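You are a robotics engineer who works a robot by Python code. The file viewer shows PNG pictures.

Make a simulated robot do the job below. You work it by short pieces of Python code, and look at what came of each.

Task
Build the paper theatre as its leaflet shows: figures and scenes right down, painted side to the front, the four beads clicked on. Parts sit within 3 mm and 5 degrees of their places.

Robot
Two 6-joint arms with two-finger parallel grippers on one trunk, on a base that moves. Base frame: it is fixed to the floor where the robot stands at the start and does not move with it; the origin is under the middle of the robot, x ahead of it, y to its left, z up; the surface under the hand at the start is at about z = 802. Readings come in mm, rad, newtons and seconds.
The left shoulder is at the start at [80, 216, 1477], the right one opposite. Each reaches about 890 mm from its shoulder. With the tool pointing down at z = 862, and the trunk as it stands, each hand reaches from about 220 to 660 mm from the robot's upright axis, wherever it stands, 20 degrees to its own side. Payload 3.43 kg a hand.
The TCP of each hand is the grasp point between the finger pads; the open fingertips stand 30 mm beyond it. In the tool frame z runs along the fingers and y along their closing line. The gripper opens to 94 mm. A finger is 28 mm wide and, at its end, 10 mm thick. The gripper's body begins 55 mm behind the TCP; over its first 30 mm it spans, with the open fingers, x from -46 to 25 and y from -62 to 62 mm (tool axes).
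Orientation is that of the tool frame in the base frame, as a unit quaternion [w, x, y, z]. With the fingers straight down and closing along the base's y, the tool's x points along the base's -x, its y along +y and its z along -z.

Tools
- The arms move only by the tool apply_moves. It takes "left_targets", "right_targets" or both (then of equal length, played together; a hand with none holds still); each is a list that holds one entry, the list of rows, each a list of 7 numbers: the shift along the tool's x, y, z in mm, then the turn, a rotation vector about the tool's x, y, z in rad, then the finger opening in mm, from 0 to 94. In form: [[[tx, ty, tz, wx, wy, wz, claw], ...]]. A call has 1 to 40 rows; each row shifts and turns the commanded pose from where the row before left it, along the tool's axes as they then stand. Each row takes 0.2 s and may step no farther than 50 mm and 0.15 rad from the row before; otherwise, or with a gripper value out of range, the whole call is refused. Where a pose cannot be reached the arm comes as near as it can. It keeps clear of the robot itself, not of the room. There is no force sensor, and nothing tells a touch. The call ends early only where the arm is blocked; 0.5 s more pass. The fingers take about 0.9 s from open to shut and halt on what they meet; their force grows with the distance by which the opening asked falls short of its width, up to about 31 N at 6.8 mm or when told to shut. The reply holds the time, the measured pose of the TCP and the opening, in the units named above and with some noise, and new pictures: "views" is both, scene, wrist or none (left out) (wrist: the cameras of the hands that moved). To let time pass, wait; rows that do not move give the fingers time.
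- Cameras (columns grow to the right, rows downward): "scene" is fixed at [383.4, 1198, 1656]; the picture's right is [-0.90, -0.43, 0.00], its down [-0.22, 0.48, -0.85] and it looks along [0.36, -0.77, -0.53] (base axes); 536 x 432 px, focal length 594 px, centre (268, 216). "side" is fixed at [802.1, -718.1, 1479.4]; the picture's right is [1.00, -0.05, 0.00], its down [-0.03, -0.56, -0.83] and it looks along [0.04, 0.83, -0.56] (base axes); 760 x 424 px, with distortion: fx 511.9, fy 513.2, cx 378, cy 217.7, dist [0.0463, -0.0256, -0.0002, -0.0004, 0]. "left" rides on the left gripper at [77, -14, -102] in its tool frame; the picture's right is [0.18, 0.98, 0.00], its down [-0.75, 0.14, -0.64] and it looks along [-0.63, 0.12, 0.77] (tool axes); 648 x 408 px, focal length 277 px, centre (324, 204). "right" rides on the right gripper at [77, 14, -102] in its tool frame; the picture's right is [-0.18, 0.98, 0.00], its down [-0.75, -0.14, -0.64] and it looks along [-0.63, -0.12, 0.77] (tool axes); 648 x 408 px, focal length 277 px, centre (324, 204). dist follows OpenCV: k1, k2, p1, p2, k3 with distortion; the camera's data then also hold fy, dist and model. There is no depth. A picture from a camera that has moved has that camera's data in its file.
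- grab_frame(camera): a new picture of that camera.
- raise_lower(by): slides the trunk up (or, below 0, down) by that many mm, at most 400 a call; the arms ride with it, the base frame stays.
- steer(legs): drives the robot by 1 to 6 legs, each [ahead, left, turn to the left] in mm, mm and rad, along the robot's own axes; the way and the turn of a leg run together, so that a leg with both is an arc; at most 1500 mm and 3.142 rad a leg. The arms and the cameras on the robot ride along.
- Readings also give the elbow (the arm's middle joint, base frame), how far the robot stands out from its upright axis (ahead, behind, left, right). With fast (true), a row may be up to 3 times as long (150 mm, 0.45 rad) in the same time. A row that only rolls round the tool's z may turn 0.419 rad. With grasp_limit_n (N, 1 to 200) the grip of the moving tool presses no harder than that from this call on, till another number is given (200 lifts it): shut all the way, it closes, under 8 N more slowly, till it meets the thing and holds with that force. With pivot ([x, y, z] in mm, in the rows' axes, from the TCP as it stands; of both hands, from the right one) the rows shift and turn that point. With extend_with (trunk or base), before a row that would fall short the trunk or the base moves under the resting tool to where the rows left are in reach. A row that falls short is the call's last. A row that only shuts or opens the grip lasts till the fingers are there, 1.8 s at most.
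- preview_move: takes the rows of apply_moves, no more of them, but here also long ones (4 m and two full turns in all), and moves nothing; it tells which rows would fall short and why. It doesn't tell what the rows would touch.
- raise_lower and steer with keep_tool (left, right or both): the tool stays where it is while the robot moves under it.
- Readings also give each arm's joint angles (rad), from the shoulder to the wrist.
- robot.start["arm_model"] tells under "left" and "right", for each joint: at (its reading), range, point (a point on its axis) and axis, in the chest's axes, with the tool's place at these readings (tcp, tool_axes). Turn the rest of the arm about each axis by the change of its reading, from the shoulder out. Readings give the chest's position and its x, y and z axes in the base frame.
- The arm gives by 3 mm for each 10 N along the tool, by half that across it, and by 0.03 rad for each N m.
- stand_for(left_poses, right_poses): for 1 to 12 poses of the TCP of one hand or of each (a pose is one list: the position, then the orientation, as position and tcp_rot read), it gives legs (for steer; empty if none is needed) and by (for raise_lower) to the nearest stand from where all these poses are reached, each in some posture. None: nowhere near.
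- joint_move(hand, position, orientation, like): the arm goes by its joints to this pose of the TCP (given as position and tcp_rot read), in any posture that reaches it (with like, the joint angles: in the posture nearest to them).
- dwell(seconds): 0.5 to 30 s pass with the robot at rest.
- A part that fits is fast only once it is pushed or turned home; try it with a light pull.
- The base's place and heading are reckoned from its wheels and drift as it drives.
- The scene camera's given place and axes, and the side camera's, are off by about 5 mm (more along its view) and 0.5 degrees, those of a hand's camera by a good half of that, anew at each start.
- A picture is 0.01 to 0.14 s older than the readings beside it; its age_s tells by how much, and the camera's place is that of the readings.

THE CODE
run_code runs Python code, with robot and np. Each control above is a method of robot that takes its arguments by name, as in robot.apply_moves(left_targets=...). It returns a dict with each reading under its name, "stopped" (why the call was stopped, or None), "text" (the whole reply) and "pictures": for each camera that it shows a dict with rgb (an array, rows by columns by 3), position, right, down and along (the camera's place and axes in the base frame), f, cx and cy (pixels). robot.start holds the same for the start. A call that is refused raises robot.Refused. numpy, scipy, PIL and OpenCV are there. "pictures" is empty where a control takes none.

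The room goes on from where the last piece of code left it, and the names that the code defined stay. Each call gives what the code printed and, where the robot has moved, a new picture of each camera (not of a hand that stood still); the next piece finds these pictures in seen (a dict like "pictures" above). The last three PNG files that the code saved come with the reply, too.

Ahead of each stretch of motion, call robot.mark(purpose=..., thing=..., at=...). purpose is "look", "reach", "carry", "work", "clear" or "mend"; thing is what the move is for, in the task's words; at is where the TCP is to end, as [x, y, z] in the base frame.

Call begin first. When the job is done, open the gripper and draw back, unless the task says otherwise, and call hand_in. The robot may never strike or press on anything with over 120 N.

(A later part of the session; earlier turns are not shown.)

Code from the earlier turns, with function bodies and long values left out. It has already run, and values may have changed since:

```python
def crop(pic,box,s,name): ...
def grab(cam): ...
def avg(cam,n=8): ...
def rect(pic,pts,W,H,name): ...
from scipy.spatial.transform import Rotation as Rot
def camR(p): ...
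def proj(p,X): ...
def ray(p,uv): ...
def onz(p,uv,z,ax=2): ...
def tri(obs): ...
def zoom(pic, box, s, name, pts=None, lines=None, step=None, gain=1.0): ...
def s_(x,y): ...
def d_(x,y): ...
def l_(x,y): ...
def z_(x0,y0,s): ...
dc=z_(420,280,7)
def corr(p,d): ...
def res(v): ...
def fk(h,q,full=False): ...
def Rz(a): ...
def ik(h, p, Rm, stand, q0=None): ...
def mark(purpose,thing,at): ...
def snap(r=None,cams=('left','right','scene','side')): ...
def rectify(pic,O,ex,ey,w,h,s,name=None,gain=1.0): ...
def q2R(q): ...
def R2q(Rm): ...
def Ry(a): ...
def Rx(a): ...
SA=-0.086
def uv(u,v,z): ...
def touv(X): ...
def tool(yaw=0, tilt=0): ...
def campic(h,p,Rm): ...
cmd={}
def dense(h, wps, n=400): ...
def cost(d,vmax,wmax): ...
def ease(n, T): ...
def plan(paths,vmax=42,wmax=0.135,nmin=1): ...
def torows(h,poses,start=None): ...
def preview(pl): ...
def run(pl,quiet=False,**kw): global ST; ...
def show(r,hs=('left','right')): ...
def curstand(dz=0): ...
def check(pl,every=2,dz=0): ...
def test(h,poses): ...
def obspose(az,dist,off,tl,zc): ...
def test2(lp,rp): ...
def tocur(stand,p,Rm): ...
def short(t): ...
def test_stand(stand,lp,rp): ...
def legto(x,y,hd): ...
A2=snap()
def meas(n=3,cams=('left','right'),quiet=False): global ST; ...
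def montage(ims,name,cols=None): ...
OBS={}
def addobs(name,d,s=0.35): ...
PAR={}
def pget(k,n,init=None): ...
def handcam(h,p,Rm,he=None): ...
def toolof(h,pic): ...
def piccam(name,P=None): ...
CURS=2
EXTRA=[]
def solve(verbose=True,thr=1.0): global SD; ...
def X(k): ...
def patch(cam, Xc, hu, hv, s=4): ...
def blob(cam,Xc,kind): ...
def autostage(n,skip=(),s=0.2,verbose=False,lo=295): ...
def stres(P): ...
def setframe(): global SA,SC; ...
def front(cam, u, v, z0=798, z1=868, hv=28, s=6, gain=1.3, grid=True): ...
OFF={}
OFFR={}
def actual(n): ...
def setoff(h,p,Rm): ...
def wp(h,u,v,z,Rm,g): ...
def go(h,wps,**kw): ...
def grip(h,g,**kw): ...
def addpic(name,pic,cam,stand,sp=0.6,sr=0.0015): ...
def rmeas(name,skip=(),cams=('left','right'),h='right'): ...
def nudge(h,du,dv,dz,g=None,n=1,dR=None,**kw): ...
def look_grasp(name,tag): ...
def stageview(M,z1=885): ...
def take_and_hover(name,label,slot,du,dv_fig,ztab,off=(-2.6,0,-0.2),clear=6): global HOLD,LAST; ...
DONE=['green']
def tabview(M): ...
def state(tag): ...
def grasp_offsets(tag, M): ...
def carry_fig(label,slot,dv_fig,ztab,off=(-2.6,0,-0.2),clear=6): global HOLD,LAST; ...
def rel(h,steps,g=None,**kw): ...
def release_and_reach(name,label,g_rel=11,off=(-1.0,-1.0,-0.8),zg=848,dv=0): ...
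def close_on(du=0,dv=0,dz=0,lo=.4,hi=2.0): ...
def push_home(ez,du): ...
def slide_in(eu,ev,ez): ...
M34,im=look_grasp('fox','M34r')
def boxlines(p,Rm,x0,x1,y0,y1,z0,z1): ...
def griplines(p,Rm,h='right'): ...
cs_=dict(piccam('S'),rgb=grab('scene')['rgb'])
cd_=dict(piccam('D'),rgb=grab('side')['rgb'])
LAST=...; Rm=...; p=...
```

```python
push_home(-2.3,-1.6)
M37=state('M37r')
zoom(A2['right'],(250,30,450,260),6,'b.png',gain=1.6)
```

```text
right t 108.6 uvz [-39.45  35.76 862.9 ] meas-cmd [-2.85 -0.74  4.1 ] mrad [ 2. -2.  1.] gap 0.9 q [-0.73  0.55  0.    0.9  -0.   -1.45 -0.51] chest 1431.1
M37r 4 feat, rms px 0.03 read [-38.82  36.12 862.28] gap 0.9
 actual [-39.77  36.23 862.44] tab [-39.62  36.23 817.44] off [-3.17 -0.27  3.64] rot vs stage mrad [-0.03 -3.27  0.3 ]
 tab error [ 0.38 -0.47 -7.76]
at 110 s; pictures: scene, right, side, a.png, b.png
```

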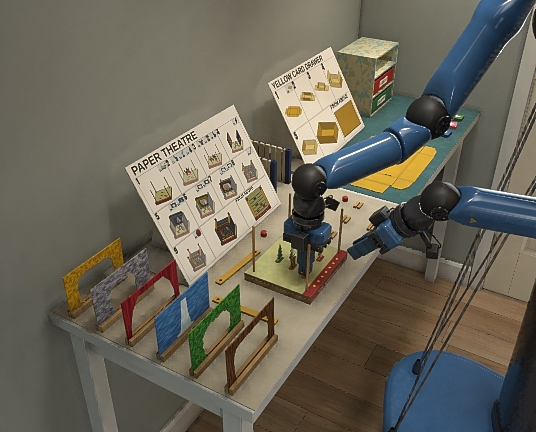

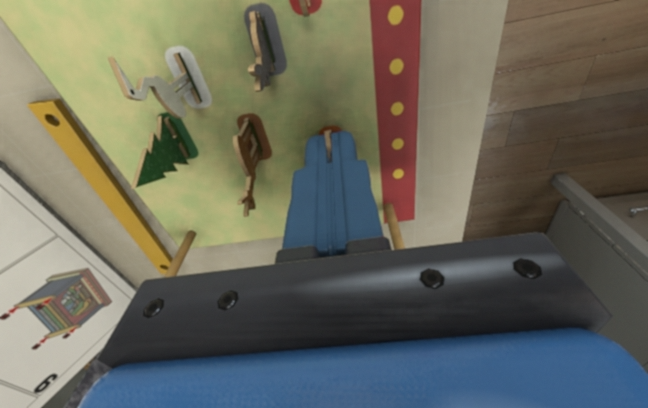

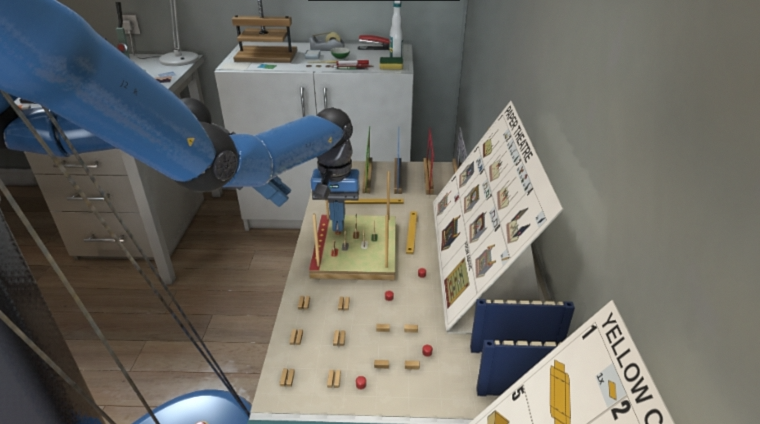

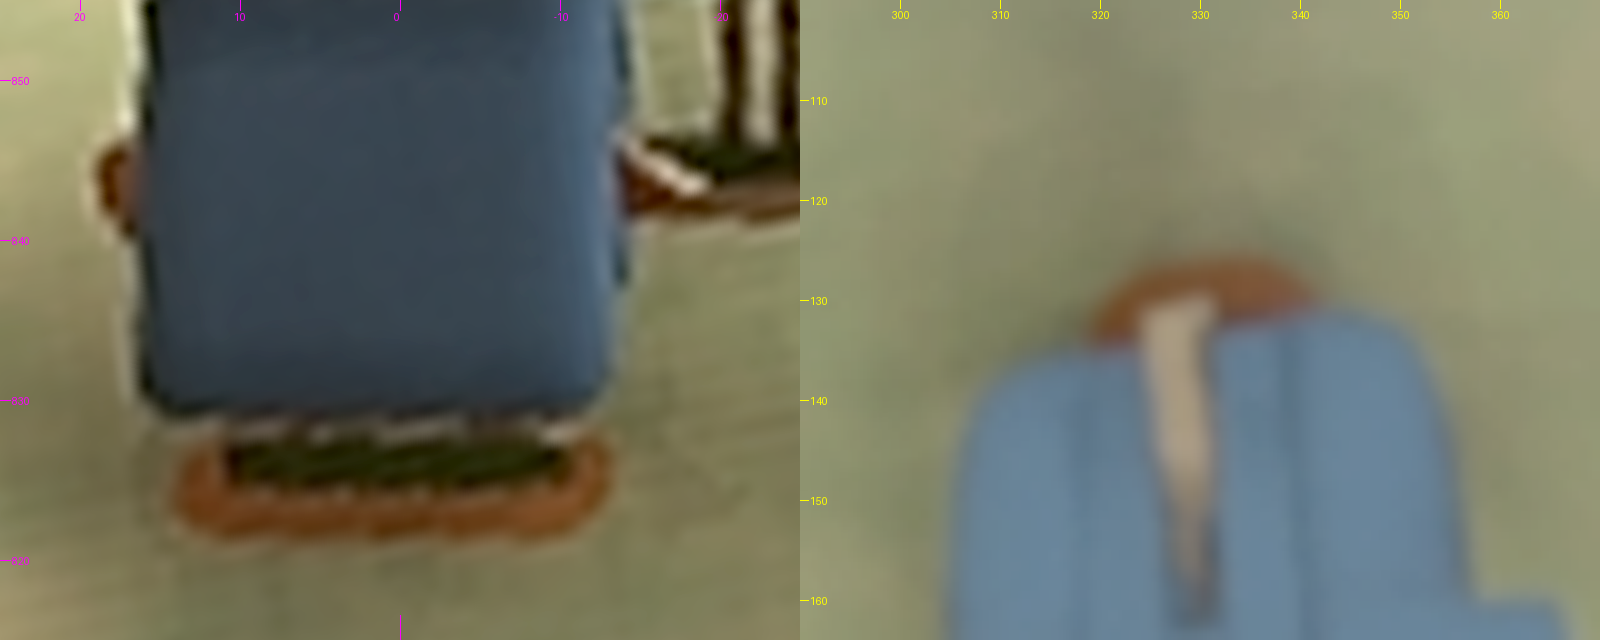

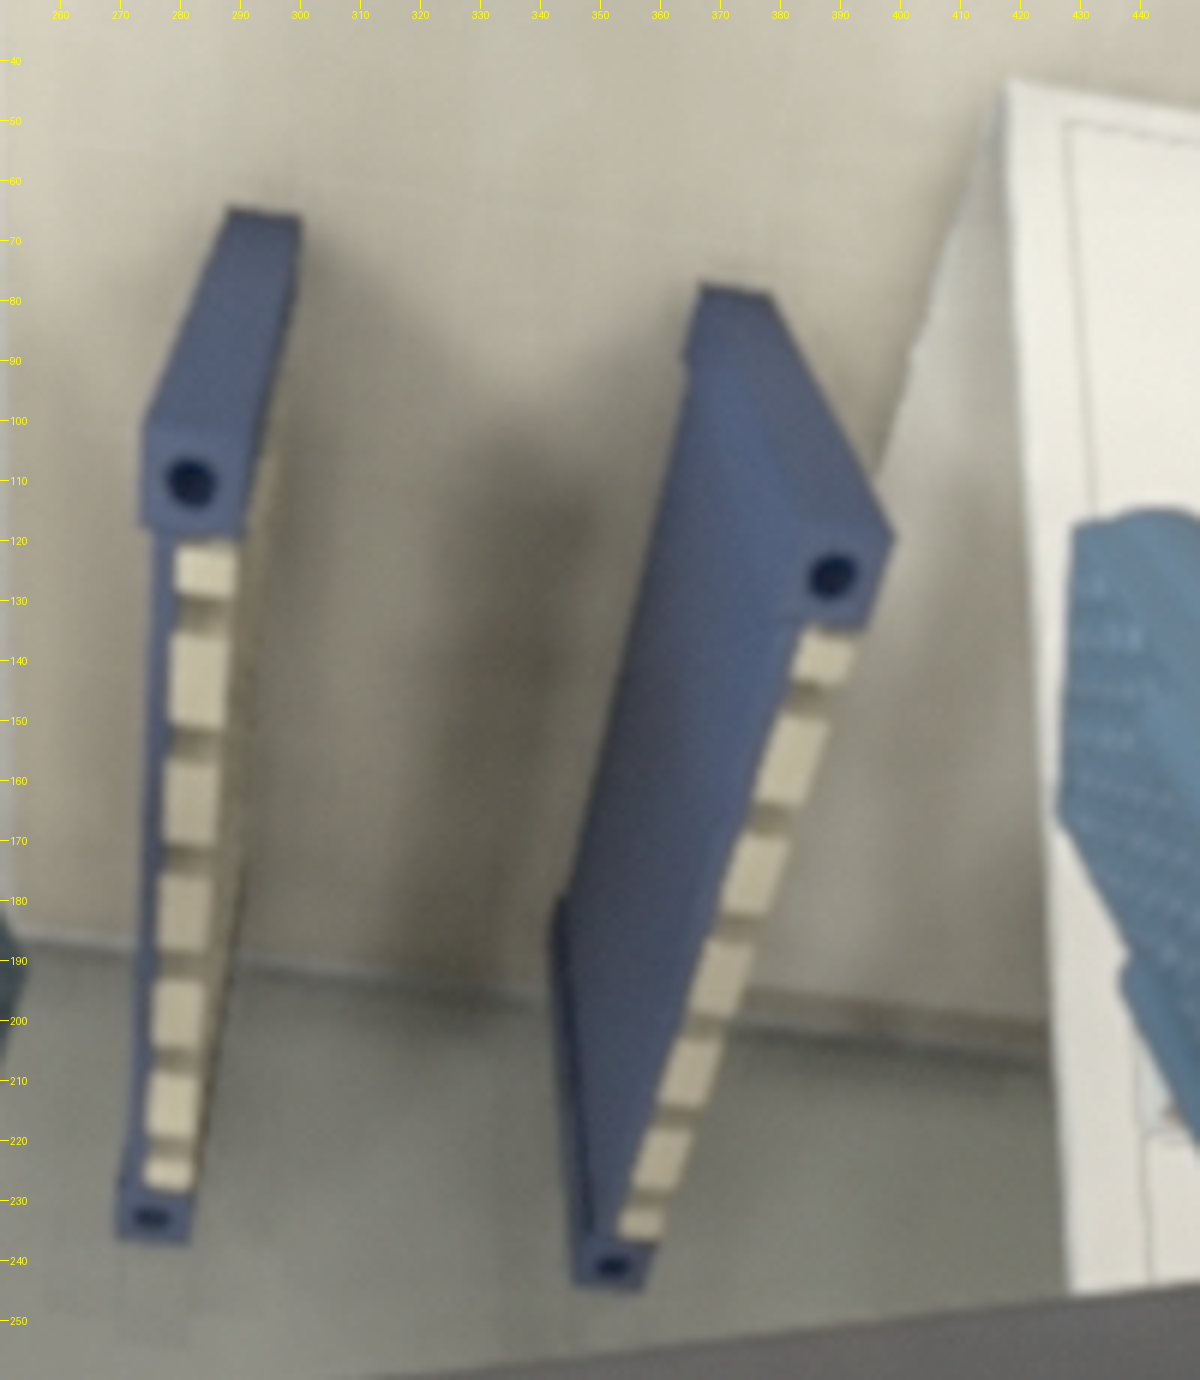

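```python
f=z_(250,30,6)
addobs('A2r',{'w2_front':f(191,483),'w2_rear':f(151,1218),'w2_bfm':f(227,206),'w2_bfp':f(302,216),'w2_trm':f(116,1241),'w2_trp':f(190,1246),
 'w1_front':f(833,576),'w1_rear':f(612,1266),'w1_bfm':f(699,282),'w1_bfp':f(772,293),'w1_tfp':f(897,537),'w1_trm':f(570,1286),'w1_trp':f(643,1291),'lf_BR':f(1008,79)},0.35)
f=z_(400,0,5)
addobs('A1r',{'w2_front':f(591,368),'w2_bfm':f(269,190),'w2_bfp':f(337,174),'w2_tfp':f(655,306),'w1_rear':f(871,1016),'w1_bfm':f(727,99),'w1_bfp':f(803,82),'w1_trm':f(819,1043),'w1_trp':f(895,1037)},0.4)
addobs('D',{'w1_rear':dc(1044,171),'w1_bfm':dc(357,509),'w2_bfm':dc(401,811)},0.4)
f=z_(0,0,6)
addobs('M4l',{'w2_bfm':f(499,696),'w2_bfp':f(549,706),'w2_tfm':f(398,1073),'w2_tfp':f(449,1086),'w1_bfm':f(819,751),'w1_bfp':f(861,759),'w1_tfm':f(733,1122),'w1_tfp':f(778,1133),'lf_BR':f(910,745)},0.4)
for n,u in [('M30r',(506,218)),('M31r',(532,250)),('M32r',(535,275)),('M33r',(566,307))]: addobs(n,{'top_FR':u},1.5)
WK={'front':(-68,0,1,0,0),'rear':(68,0,1,0,0),'bfm':(-68,0,0,-1,-1),'bfp':(-68,0,0,-1,1),'tfm':(-68,0,1,-1,-1),'tfp':(-68,0,1,-1,1),'trm':(68,0,1,1,-1),'trp':(68,0,1,1,1)}
pget('wd',3,[7.5,803,913])
def wallpt(w,k,wd):
    a,b,t,su,sv=WK[k]; return np.r_[w[:2]+Rz(w[2])[:2,:2]@[a+su*wd[0],b+sv*wd[0]],wd[2] if t else wd[1]]
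for w,v in [('w1',-270),('w2',-354)]:
    pget(w,3,[*uv(288,v,0)[:2],SA])
    for k in WK: pget('X_%s_%s'%(w,k),3,wallpt(PAR[w],k,PAR['wd']))
    EXTRA.append((['X_%s_%s'%(w,k) for k in WK]+[w,'wd'],lambda P,w=w:np.concatenate([(P['X_%s_%s'%(w,k)]-wallpt(P[w],k,P['wd']))/.1 for k in WK])))
for n in ['M9r','M25r','M32r','M17r']:
    for k in [k for k in OBS if k[0]==n and k[1]!='top_FR']: OBS[k]=(OBS[k][0],0.5)
solve(); setframe()
for w in ['w1','w2']: print(w,touv(np.r_[PAR[w][:2],0]),(PAR[w][2]-SA)*1000,SD[w])
print(PAR['wd'],PAR['zt'],PAR['zd'],PAR['zs'],PAR['dowm'],PAR['stage'])
for k in ['lf_BR','lf_TR','lf_BL','lf_TL','top_FR']: print(k,touv(X(k)))
```

```text
cost 251.1 n 550 it 3
he_left [-1.02  0.95  5.53] [ 5.98  1.96 -0.56] sd [0.24 0.21 0.5 ] [1.21 1.27 1.1 ]
he_right [-2.69 -5.21  5.16] [-0.09  0.64 -0.86] sd [0.21 0.17 0.51] [1.02 0.88 1.04]
fing [13.68  0.88 30.03 13.93 14.56  0.44] res 1.6423850688995856
st_0 [ 3.76 -2.03] -6.630295430763498
st_1 [ 0.57 -5.34] -6.757808774262119
S 42 rms 0.22 d [-1.51  2.59  3.14] [6.92 9.37 7.12] []
D 47 rms 0.27 d [ 1.44  3.79 -0.7 ] [-4.57  2.8   0.27] []
L 31 rms 0.36 d [-0.37  0.61  0.37] [-0.61 -0.26 -0.18] [('blk1', 1.4)]
R 6 rms 0.35 d [ 0.39 -0.71 -0.19] [-1.17 -0.3  -1.75] []
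M3l 12 rms 0.07 d [ 0.65  0.04 -0.18] [0.06 0.03 0.19] []
M3r 18 rms 0.29 d [ 0.02  0.04 -0.6 ] [ 0.3   0.52 -0.66] []
M4l 40 rms 0.47 d [0.09 0.33 0.18] [0.46 0.34 0.55] [('fir_nr', 1.1), ('w1_bfp', 1.2)]
M4r 15 rms 0.41 d [ 0.49  0.37 -0.31] [-0.22 -0.17  0.12] []
A2r 14 rms 0.33 d [-0.39  0.15  0.39] [ 1.01  0.23 -0.36] []
A1r 9 rms 0.37 d [ 0.   -0.03  0.27] [ 0.15  1.38 -0.13] []
M5r 4 rms 0.53 d [-0.53 -0.3  -0.17] [-0.05  0.45  0.15] []
M7r 9 rms 0.16 d [1.26 0.25 0.32] [-0.27 -0.84  0.83] []
M8r 7 rms 0.03 d [-0.37  0.2   0.05] [0.31 0.09 0.24] []
M9r 8 rms 0.47 d [-0.26 -0.25  0.09] [-0.31 -0.21  1.21] [('slot_white', 1.3)]
M10r 7 rms 0.04 d [-0.45 -0.72  0.11] [-0.12  0.15  0.03] []
M11r 7 rms 0.03 d [0.06 0.13 0.38] [-0.05  0.27  0.03] []
M12r 7 rms 0.02 d [ 0.17  0.   -0.06] [ 0.01 -0.11 -0.38] []
M13r 7 rms 0.04 d [ 0.28 -0.46  0.38] [-0.26  0.31 -0.4 ] []
M17r 9 rms 0.17 d [ 0.08  0.11 -0.28] [-0.05 -0.25 -0.37] []
M18r 8 rms 0.03 d [ 0.37 -0.44 -0.89] [-0.59 -0.64  0.08] []
M19r 8 rms 0.05 d [ 0.48 -0.2   0.46] [0.18 0.02 0.26] []
M21r 4 rms 0.04 d [-0.31 -0.86 -0.4 ] [-0.54 -0.04  0.18] []
M22r 5 rms 0.05 d [0.06 0.28 0.46] [0.46 0.16 0.35] []
M23r 5 rms 0.04 d [ 0.35  0.37 -0.42] [-0.13 -0.29 -0.35] []
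M25r 8 rms 0.2 d [-0.33 -0.21 -0.04] [ 0.04  0.17 -0.12] []
M26r 7 rms 0.03 d [ 1.43 -0.24 -0.37] [-0.04 -0.61 -0.04] []
M27r 7 rms 0.03 d [-0.58  0.18 -0.13] [-0.25  0.17 -0.15] []
M28r 7 rms 0.03 d [-0.47 -0.45  0.09] [-0.23  0.18  0.03] []
M30r 7 rms 0.15 d [-0.46 -0.4   0.09] [ 0.5  -0.02 -0.02] []
M31r 7 rms 0.33 d [-0.09  0.11 -0.45] [0.82 0.5  0.26] []
M32r 7 rms 0.56 d [-0.59  0.17  0.64] [ 0.93  0.09 -0.2 ] [('dot6', 1.4)]
M33r 6 rms 0.13 d [-0.21  0.36 -0.32] [0.29 0.28 0.34] []
M35r 4 rms 0.09 d [-0.39  0.5   0.24] [0.15 0.18 0.18] []
M36r 4 rms 0.07 d [-0.06  0.56  0.36] [0.25 0.09 0.32] []
M37r 4 rms 0.05 d [-0.31  0.42 -0.09] [-0.05  0.07 -0.13] []
w1 [ 289.65 -270.11    0.  ] -0.07141806074463519 [0.46 0.47 0.  ]
w2 [ 289.72 -354.97    0.  ] 3.5222429065074614 [0.49 0.48 0.  ]
[  6.61 801.78 911.04] [823.42] [947.04] [808.32] [68.22 82.83] [802.86 159.04  -0.09]
lf_BR [ 176.02 -234.57  807.48]
lf_TR [ 326.75 -235.27 1066.49]
lf_BL [176.28 183.83 810.94]
lf_TL [ 325.58  184.68 1067.16]
top_FR [-68.32 -82.76 947.12]
at 110 s; pictures: none, as the robot has not moved
```

```python
a,e=tri([(piccam('A2r'),np.array((223.5,16.5))),(piccam('A1r'),np.array((389.5,12.5))),(piccam('M4l'),np.array(z_(0,0,6)(140,607)))]); print('yellow BL',touv(a),e)
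a,e=tri([(piccam('S'),np.array((267.5,84))),(piccam('D'),np.array((611.5,300.5)))]); print('yellow TL',touv(a),e)
c=piccam('A2r'); print('table back edge',touv(onz(c,(253,185.5),802)),touv(onz(c,(375,199),802)))
c=piccam('A2l'); 
for px in [(520,223),(549,204),(490,203)]: print(px,touv(onz(c,px,0)))
zoom(piccam('A2l'),(260,0,648,290),4,'a.png',gain=1.4)
zoom(piccam('S'),(30,190,200,340),7,'b.png',gain=1.6)
```

```text
yellow BL [ 182.46 -424.77  804.26] [0.4  0.18 0.36]
yellow TL [ 333.23 -423.37 1063.64] [0.03 0.01]
table back edge [ 380.67 -400.37  802.  ] [ 378.66 -222.68  802.  ]
(520, 223) [ 418.04 1674.92    0.  ]
(549, 204) [ 244.36 1684.46    0.  ]
(490, 203) [ 402.51 1396.15    0.  ]
at 110 s; pictures: a.png, b.png
```

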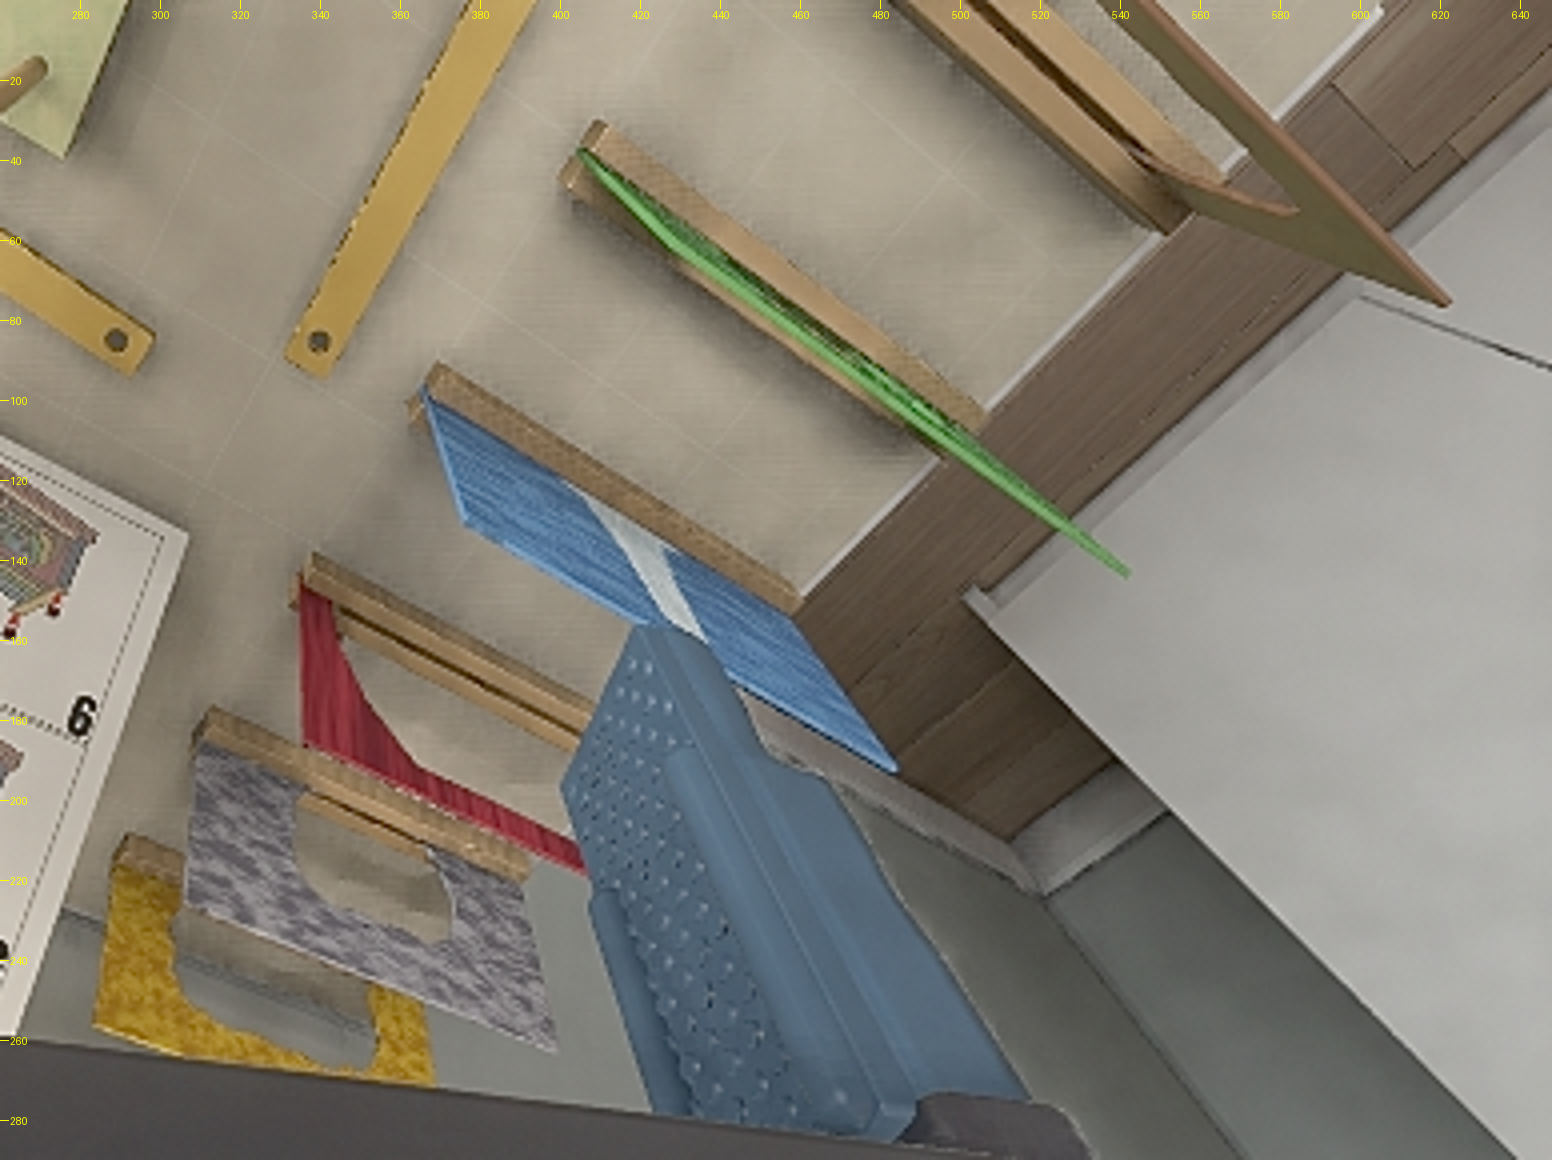

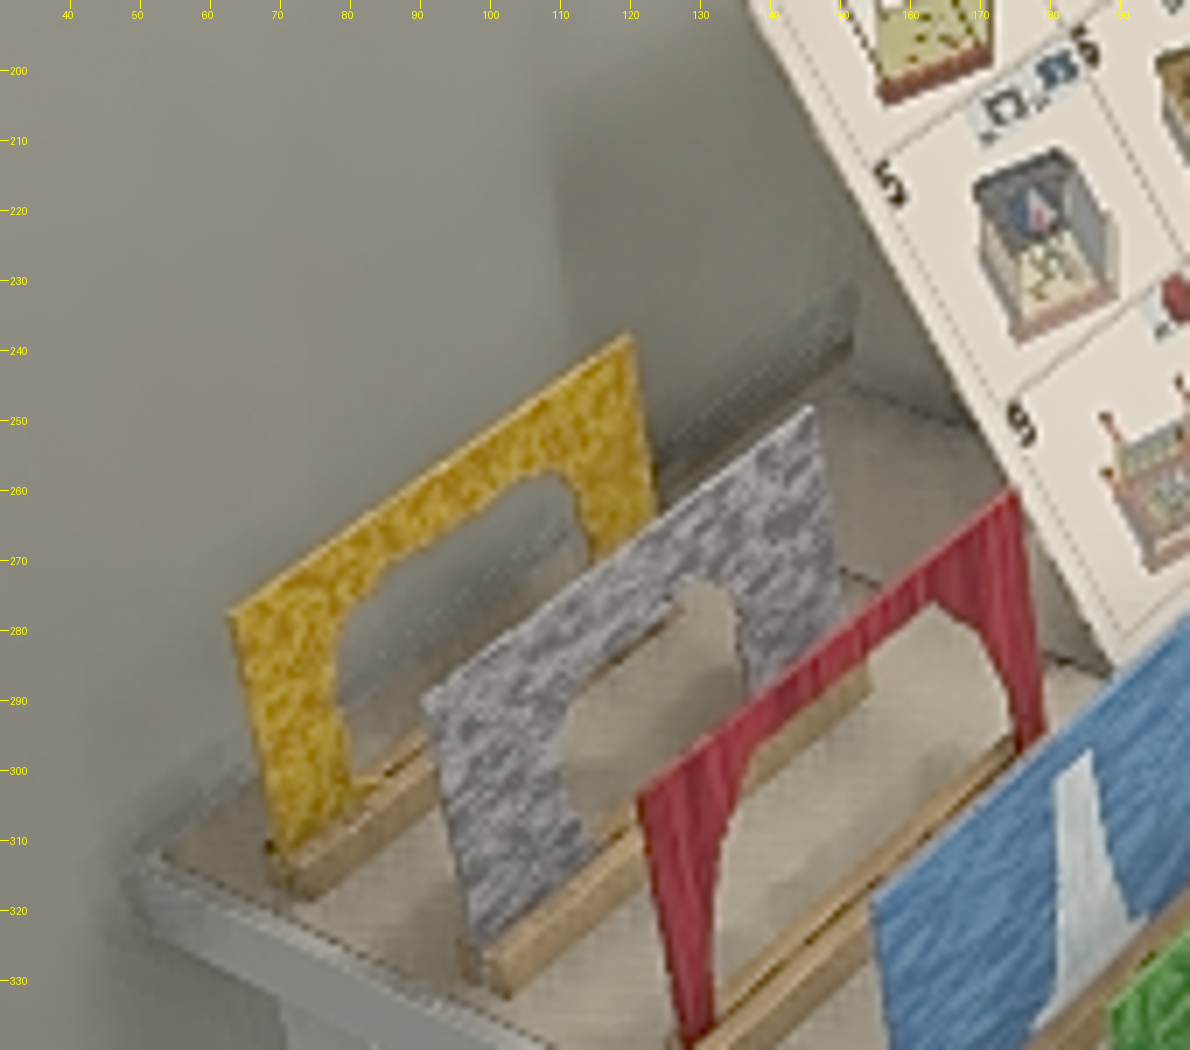

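```python
p0=touv(cmd['right'][0]); Rm=cmd['right'][1]; DONE.append('orange')
OFF['right']=Rz(SA)@np.array([-1.5,-0.8,0]); OFFR['right']=np.eye(3)
TW=tool(0,35); G1=np.array([268,-270.1,924.6]); ax=np.array([np.sin(np.radians(35)),0,-np.cos(np.radians(35))])
pre=G1-38*ax
wps=[(uv(p0[0],p0[1],903),Rm,11),wp('right',-15,0,975,tool(85),14),wp('right',100,-200,1002,tool(25,24),20),wp('right',*(G1-85*ax),TW,22),wp('right',*pre,TW,22)]
pl=plan({'right':wps}); check(pl,3); t=preview(pl); print(t)
if t.startswith('every'):
    mark('clear',LAST,uv(p0[0],p0[1],915))
    run({'right':[(cmd['right'][0]+[0,0,2.5],Rm,0),(cmd['right'][0]+[0,0,2.5],Rm,11)]},quiet=True)
    mark('reach','side wall',uv(*pre))
    go('right',wps)
    M38=meas(2,('left','right','scene','side')); addpic('M38r',M38['right'],'right',CURS)
    def walllines(w,wd=None,Tf=None):
        wd=PAR['wd'] if wd is None else wd; Rw=Rz(w[2]); o=np.r_[w[:2],0]; s=wd[0]
        L=boxlines(o,Rw,-68-s,-68+s,-s,s,wd[1],wd[2])+boxlines(o,Rw,68-s,68+s,-s,s,wd[1],wd[2])
        for e in(-68,68): L.append([o+Rw@[e+3.5*np.cos(a),3.5*np.sin(a),wd[2]] for a in np.linspace(0,6.3,16)])
        return [[Tf(p) for p in l] for l in L] if Tf else L
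    zoom(piccam('M38r'),(170,0,490,260),4.5,'a.png',lines=walllines(PAR['w1']),gain=1.4)
    stageview(M38,900).save('b.png')
```

```text
right 0 [-37.18  36.23 883.53] tip [-37.15  36.17 853.53] q [-0.73  0.54  0.    0.98 -0.   -1.53 -0.51] err 0.0 elb [ 243.45  -70.   -290.71]
right 3 [ -4.96 -13.62 979.69] tip [ -4.88 -13.45 949.69] q [-0.62  0.46  0.    1.42  0.   -1.87 -0.48] err 0.0 elb [ 237.67 -102.28 -307.77]
right 6 [ 32.02 -90.14 995.05] tip [ 34.85 -87.1  965.34] q [-0.46  0.3   0.    1.71  0.   -1.87 -0.26] err 0.0 elb [ 207.28 -151.8  -334.91]
right 9 [  65.9  -153.4  1000.75] tip [  73.22 -148.37  972.09] q [-0.32  0.17  0.    1.88 -0.02 -1.76 -0.05] err 0.0 elb [ 173.57 -184.26 -350.31]
right 12 [ 121.72 -217.49 1001.71] tip [ 134.43 -212.98  974.91] q [-0.16  0.12  0.    1.92 -0.07 -1.57  0.15] err 0.0 elb [ 157.87 -202.61 -355.29]
right 15 [ 217.37 -269.15  994.79] tip [ 234.56 -269.13  970.21] q [-0.05  0.23  0.    1.69 -0.22 -1.36  0.37] err 0.0 elb [ 198.64 -209.73 -343.99]
right 17 [ 247.7  -269.3   955.73] tip [ 264.91 -269.3   931.15] q [-0.02  0.29  0.    1.49 -0.22 -1.21  0.38] err 0.0 elb [ 219.14 -212.17 -336.23]
every row is in reach
right t 114.6 uvz [ 245.65 -269.16  956.6 ] meas-cmd [-2.06  0.14  0.87] mrad [-0.  1. -6.] gap 21.6 q [-0.02  0.28  0.    1.5  -0.22 -1.22  0.38] chest 1431.8
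left uvz [-162.51   15.35  939.45] meas-cmd [ 2.43  1.06 -0.46] mrad [-1.5  2.3 -0.8] sd [0.34 1.05 0.61] gap 19.5 chest 1431.8
right uvz [ 245.55 -270.04  956.58] meas-cmd [-2.16 -0.74  0.85] mrad [-2.5  3.  -3.3] sd [0.22 0.63 0.09] gap 21.6 chest 1431.8
at 116 s; pictures: scene, right, side, a.png, b.png
```

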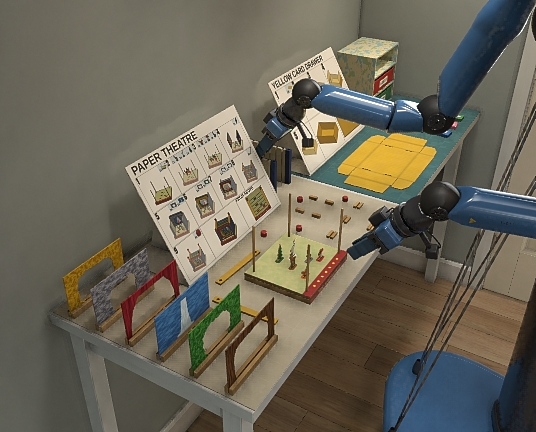

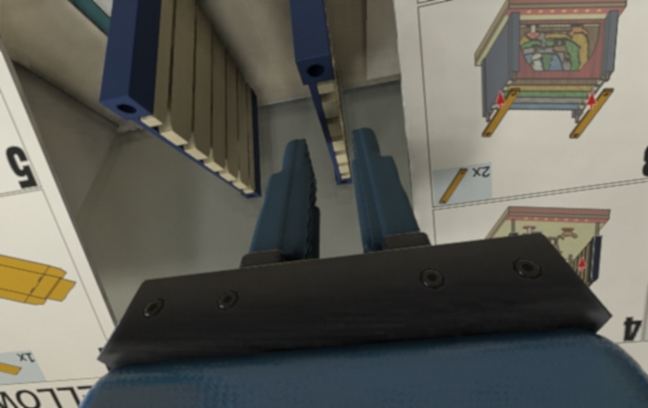

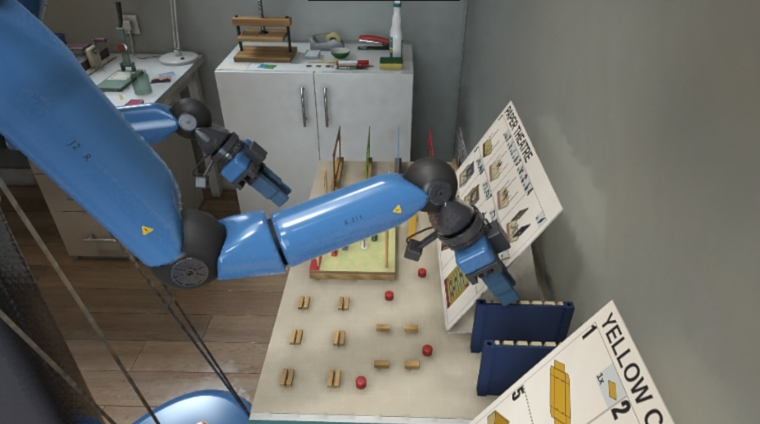

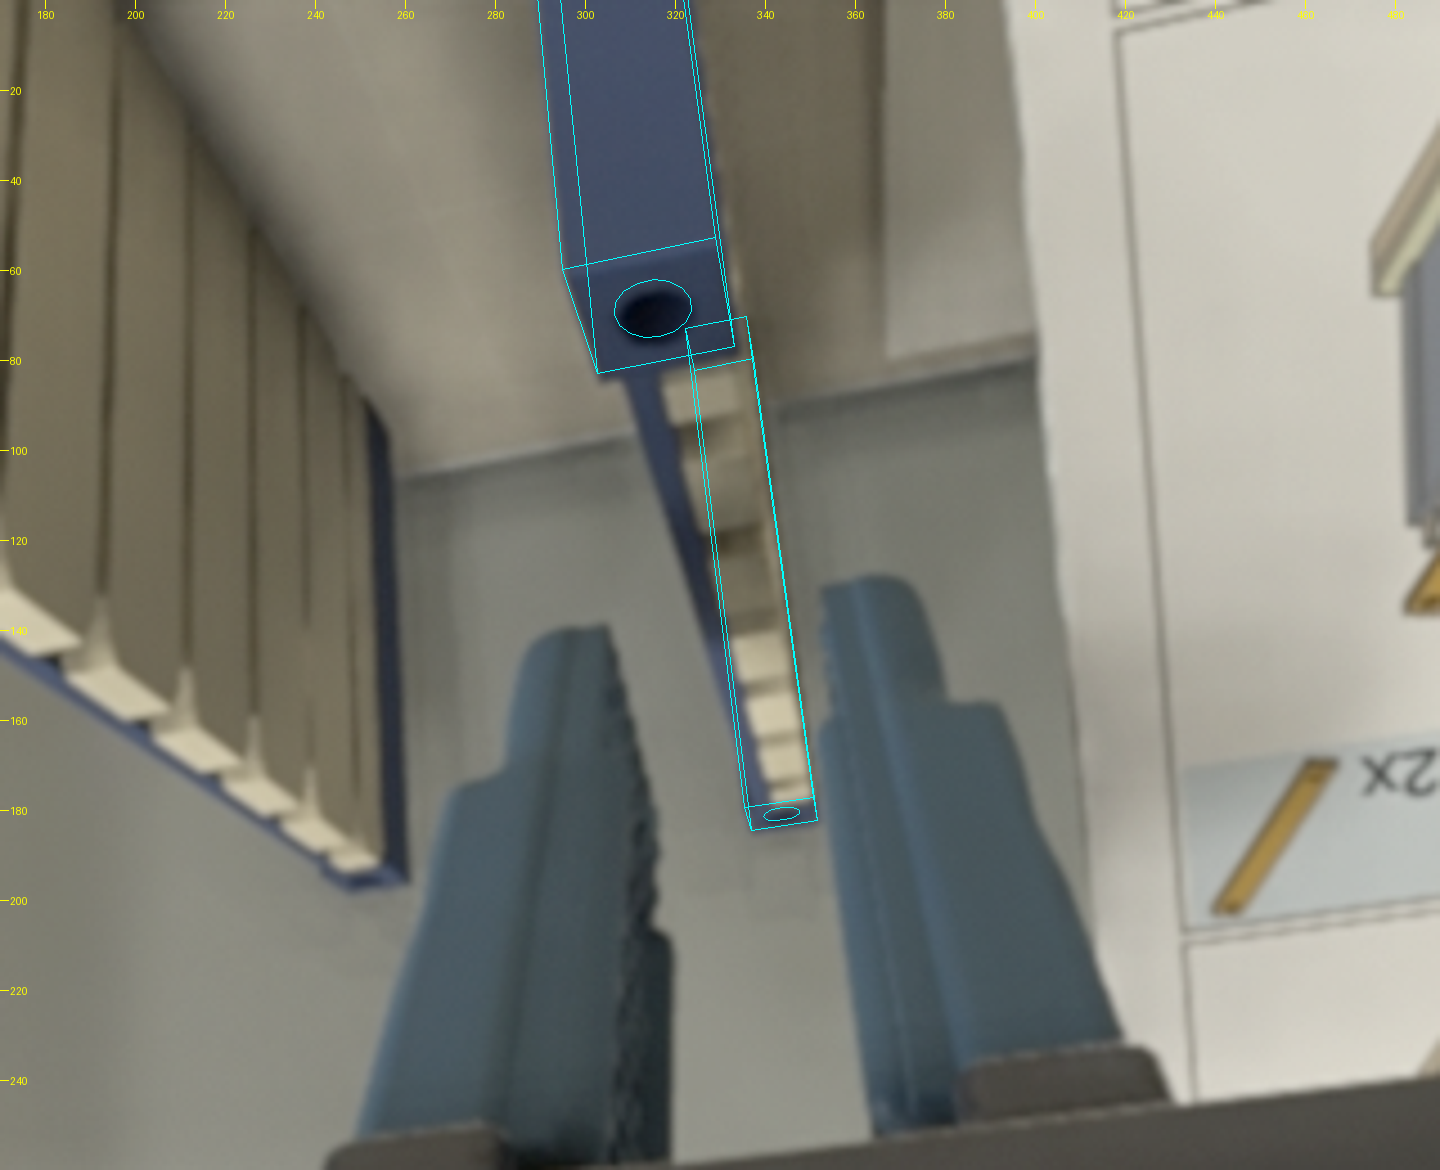

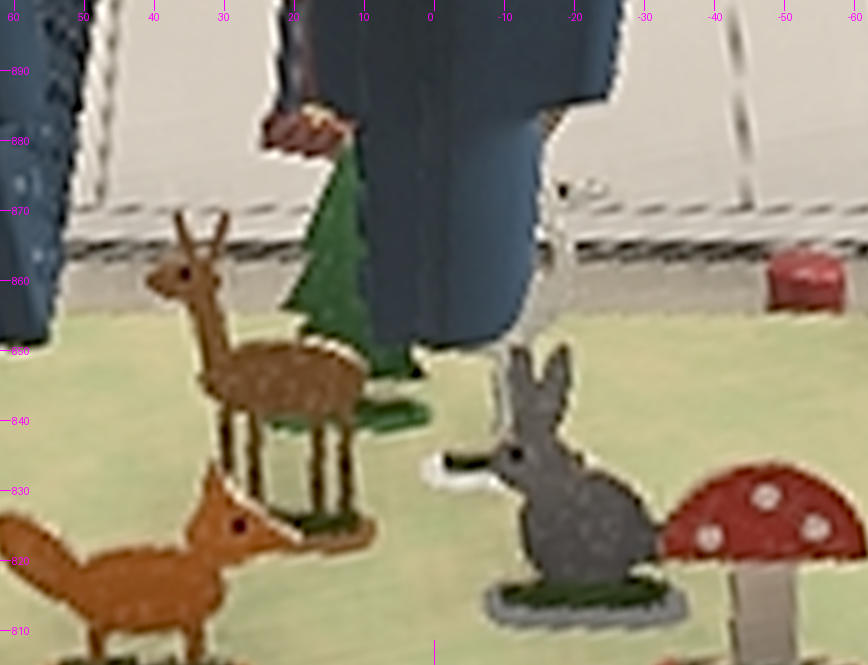

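```python
f=z_(170,0,4.5)
addobs('M38r',{'w1_front':f(654,314),'w1_rear':f(782,817),'w1_tfm':f(561,274),'w1_trm':f(750,833),'w1_trp':f(819,823),'w2_trp':f(411,883),'w2_front':(125.5,108.3)},0.5)
solve(False); setframe()
for w in ['w1','w2']: print(w,touv(np.r_[PAR[w][:2],0]),(PAR[w][2]-SA)*1000)
print(PAR['wd']); setoff('right',*actual('M38r'))
w1=touv(np.r_[PAR['w1'][:2],0]); G1=np.array([268,w1[1]+0.7,PAR['wd'][2]+13.3])
mark('reach','side wall',uv(*G1))
go('right',[wp('right',*G1,tool(0,35),22)],vmax=16)
M39=meas(2); addpic('M39r',M39['right'],'right',CURS)
zoom(piccam('M39r'),(220,0,460,260),4.5,'a.png',lines=walllines(PAR['w1']),gain=1.5)
```

```text
w1 [ 289.63 -270.09    0.  ] 0.03918582142849181
w2 [ 289.7  -354.93    0.  ] 4.098794042499465
[  6.64 801.94 911.18]
right actual [ 245.58 -269.98  956.21] off [-2.14 -0.72  0.49] mrad [-2.51  3.23 -3.36]
right t 116.9 uvz [ 267.66 -268.07  924.8 ] meas-cmd [-2.48  0.61  0.81] mrad [1. 2. 1.] gap 21.6 q [-0.01  0.34  0.    1.32 -0.21 -1.08  0.38] chest 1431.8
left uvz [-162.46   15.38  939.4 ] meas-cmd [ 2.48  1.07 -0.51] mrad [-1.5  2.3 -0.8] sd [0.33 1.05 0.6 ] gap 19.5 chest 1431.8
right uvz [ 267.67 -267.1   924.85] meas-cmd [-2.47  1.57  0.86] mrad [-0.1  1.7  1.8] sd [0.25 0.86 0.04] gap 21.6 chest 1431.8
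at 118 s; pictures: scene, right, side, a.png
```

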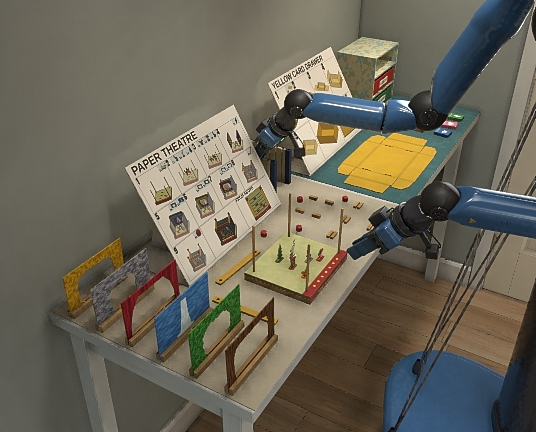

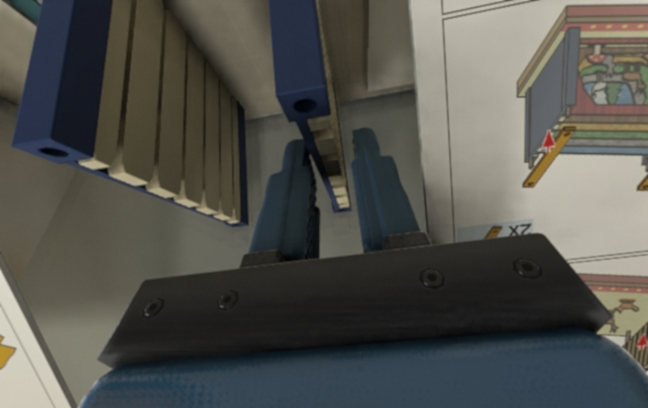

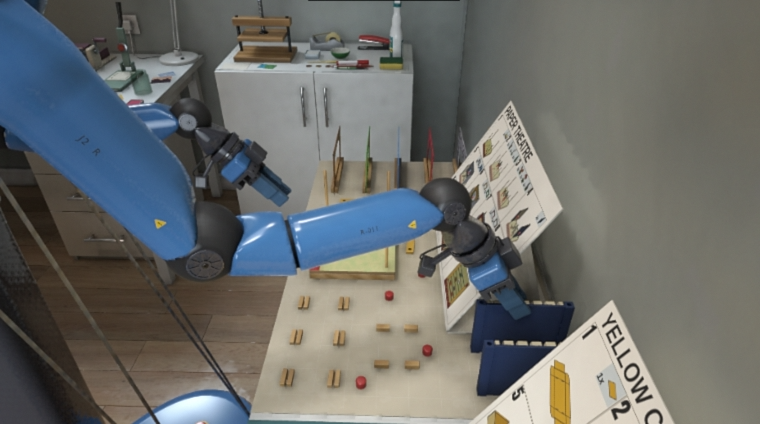

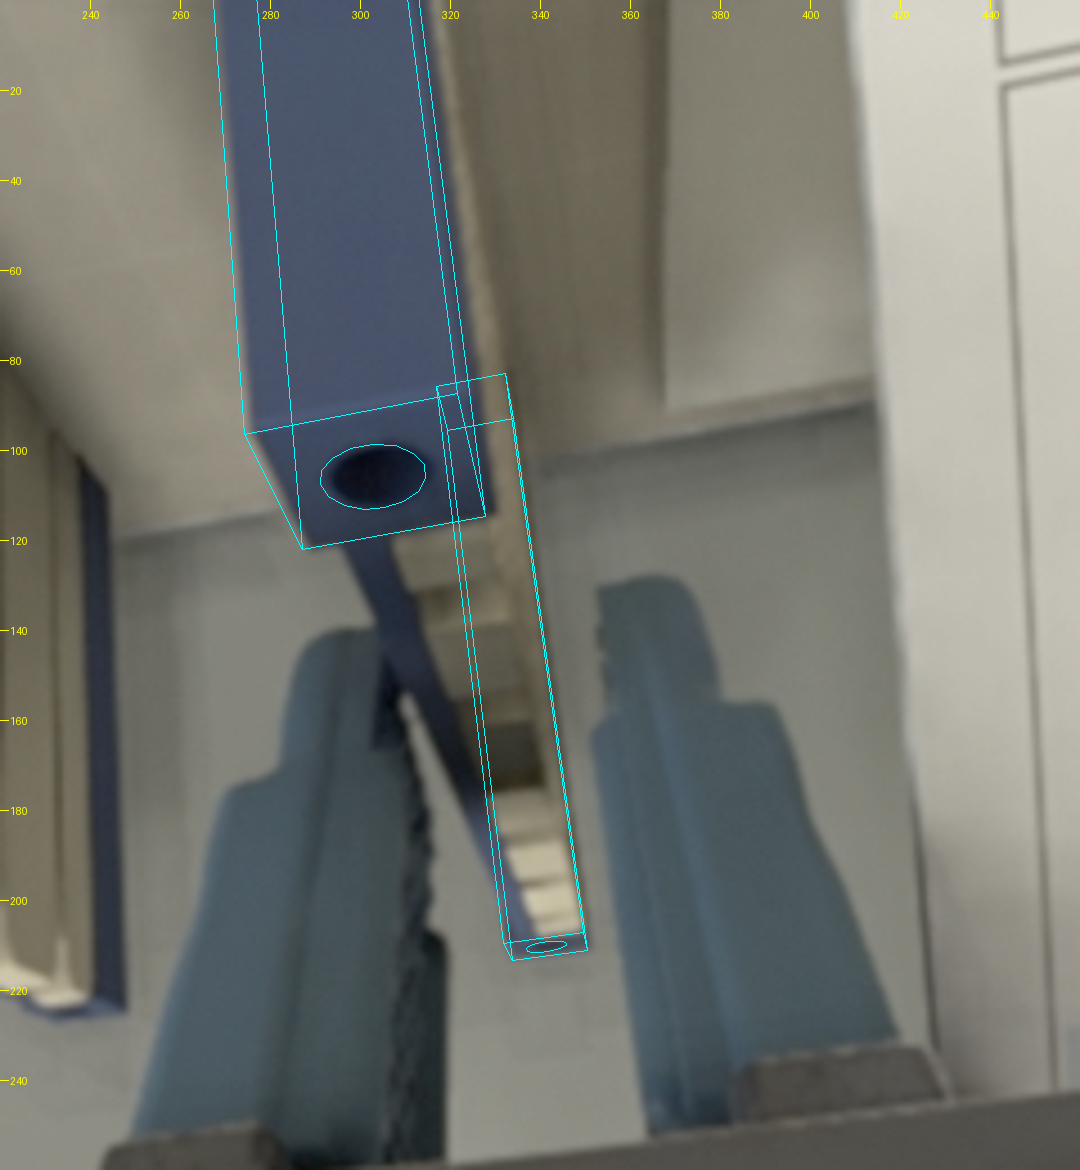

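```python
close_on(0,-1.6,0)
M40=meas(2); addpic('M40r',M40['right'],'right',CURS)
zoom(piccam('M40r'),(250,0,400,230),6,'a.png',gain=1.8)
```

```text
right t 118.5 uvz [ 267.55 -269.08  925.5 ] meas-cmd [-2.58  1.19  1.51] mrad [1. 2. 1.] gap 10.3 q [-0.    0.34  0.    1.32 -0.21 -1.08  0.38] chest 1431.8
left uvz [-162.51   15.38  939.4 ] meas-cmd [ 2.43  1.06 -0.51] mrad [-1.5  2.3 -0.8] sd [0.28 1.05 0.6 ] gap 19.5 chest 1431.8
right uvz [ 267.63 -268.69  924.87] meas-cmd [-2.5   1.59  0.87] mrad [0.2 2.  1. ] sd [0.11 0.38 0.63] gap 10.3 chest 1431.8
at 120 s; pictures: scene, right, side, a.png
```

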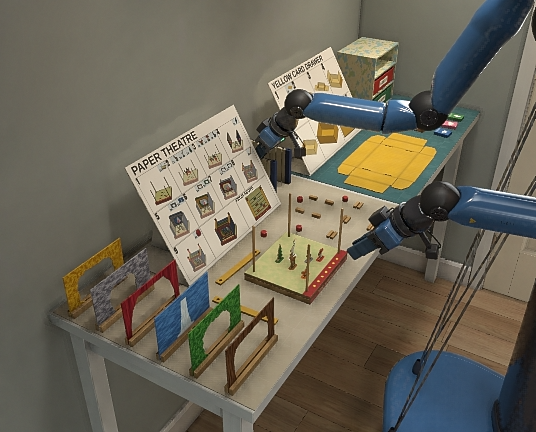

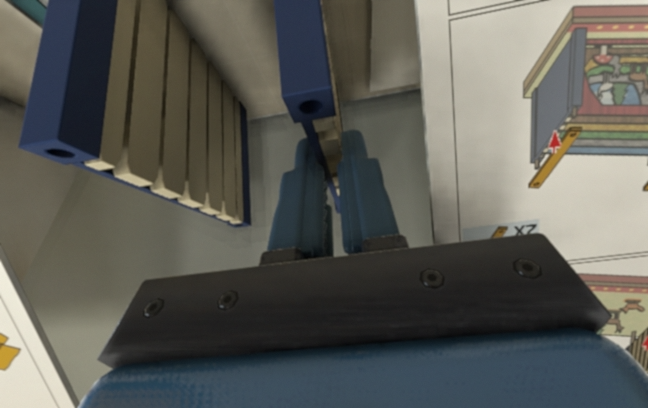

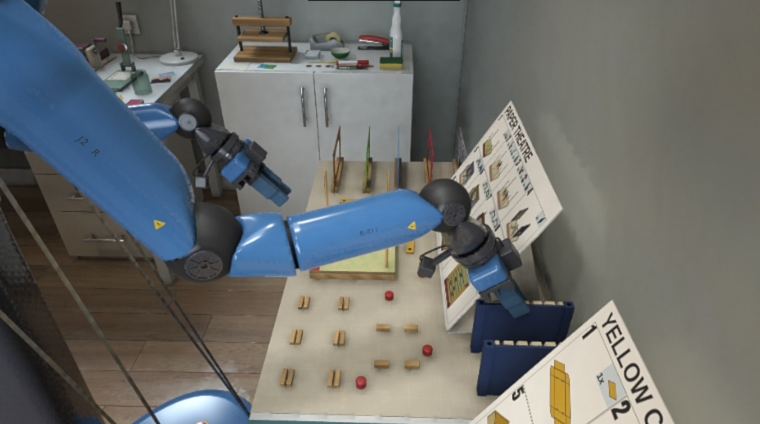

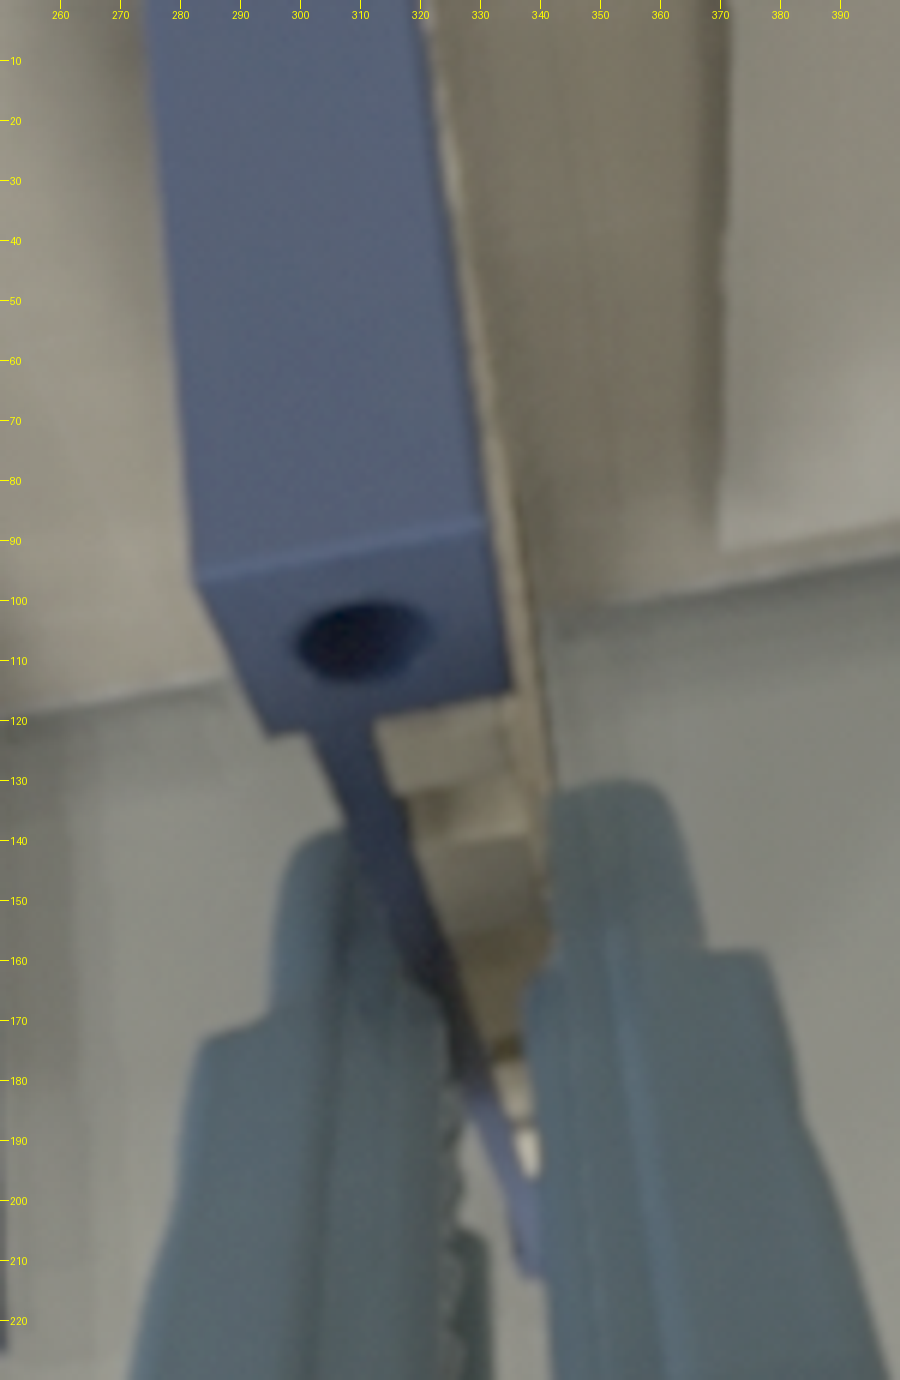

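```python
OFF['right']=Rz(SA)@np.array([-2.3,0.6,0.7]); OFFR['right']=Rot.from_rotvec(Rz(SA)@[-0.001,0.002,0.0]).as_matrix()
p0=touv(cmd['right'][0]); TW=tool(0,35)
wps=[(uv(p0[0]-3,p0[1],945),cmd['right'][1],0),wp('right',140,-266,1015,TW,0),wp('right',10,-165,1080,TW,0),wp('right',-20,-95,1088,TW,0),wp('right',-22,-81.8,1078,TW,0)]
pl=plan({'right':wps},vmax=30); check(pl,3); t=preview(pl); print(t)
if t.startswith('every'):
    mark('carry','side wall',uv(-22,-82,946))
    run(pl)
    M41=meas(2,('left','right','scene','side')); addpic('M41r',M41['right'],'right',CURS); addpic('M41l',M41['left'],'left',CURS)
    zoom(piccam('M41l'),(130,170,270,310),8,'a.png',pts=[X('top_FR'),X('top_BR')],gain=1.4)
    zoom(dict(piccam('D'),rgb=M41['side']['rgb']),(280,110,420,290),6,'b.png',pts=[X('top_FR'),X('top_BR')],gain=1.3)
    zoom(dict(piccam('S'),rgb=M41['scene']['rgb']),(265,130,385,260),8,'c.png',pts=[X('top_FR'),X('top_BR')],gain=1.3)
```

```text
right 0 [ 267.94 -270.27  941.76] tip [ 285.23 -270.15  917.24] q [-0.    0.34  0.    1.37 -0.21 -1.13  0.37] err 0.0 elb [ 234.66 -215.04 -329.38]
right 3 [ 197.71 -268.81  991.85] tip [ 214.98 -268.76  967.31] q [-0.06  0.18  0.    1.76 -0.23 -1.36  0.38] err 0.0 elb [ 179.23 -209.16 -350.09]
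right 6 [ 116.71 -260.49 1027.95] tip [ 133.96 -260.47 1003.41] q [-0.18  0.03  0.    2.06 -0.29 -1.54  0.44] err 0.0 elb [ 125.44 -207.27 -361.05]
right 9 [  50.5  -212.36 1062.94] tip [  67.76 -212.33 1038.4 ] q [-0.42  0.01  0.    2.21 -0.41 -1.73  0.59] err 0.0 elb [ 115.62 -199.63 -361.9 ]
right 12 [  -0.84 -142.49 1083.31] tip [  16.41 -142.46 1058.77] q [-0.68  0.09  0.    2.18 -0.53 -1.87  0.74] err 0.0 elb [ 134.57 -171.53 -357.16]
right 15 [ -19.7  -82.4 1077.3] tip [  -2.44  -82.38 1052.76] q [-0.8   0.19  0.    2.03 -0.58 -1.87  0.86] err 0.0 elb [ 152.73 -140.   -348.52]
every row is in reach
right t 123.7 uvz [ -19.18  -80.15 1076.7 ] meas-cmd [ 0.52  2.25 -0.6 ] mrad [ 2.  1. -2.] gap 10.3 q [-0.81  0.19  0.    2.02 -0.58 -1.87  0.87] chest 1431.8
left uvz [-162.46   15.43  939.4 ] meas-cmd [ 2.47  1.12 -0.51] mrad [-1.6  2.3 -0.8] sd [0.33 1.05 0.6 ] gap 19.5 chest 1431.8
right uvz [ -19.72  -80.64 1076.29] meas-cmd [-0.02  1.76 -1.01] mrad [ 0.1 -1.4 -4.4] sd [0.49 0.39 0.61] gap 10.3 chest 1431.8
at 125 s; pictures: scene, right, side, a.png, b.png, c.png
```

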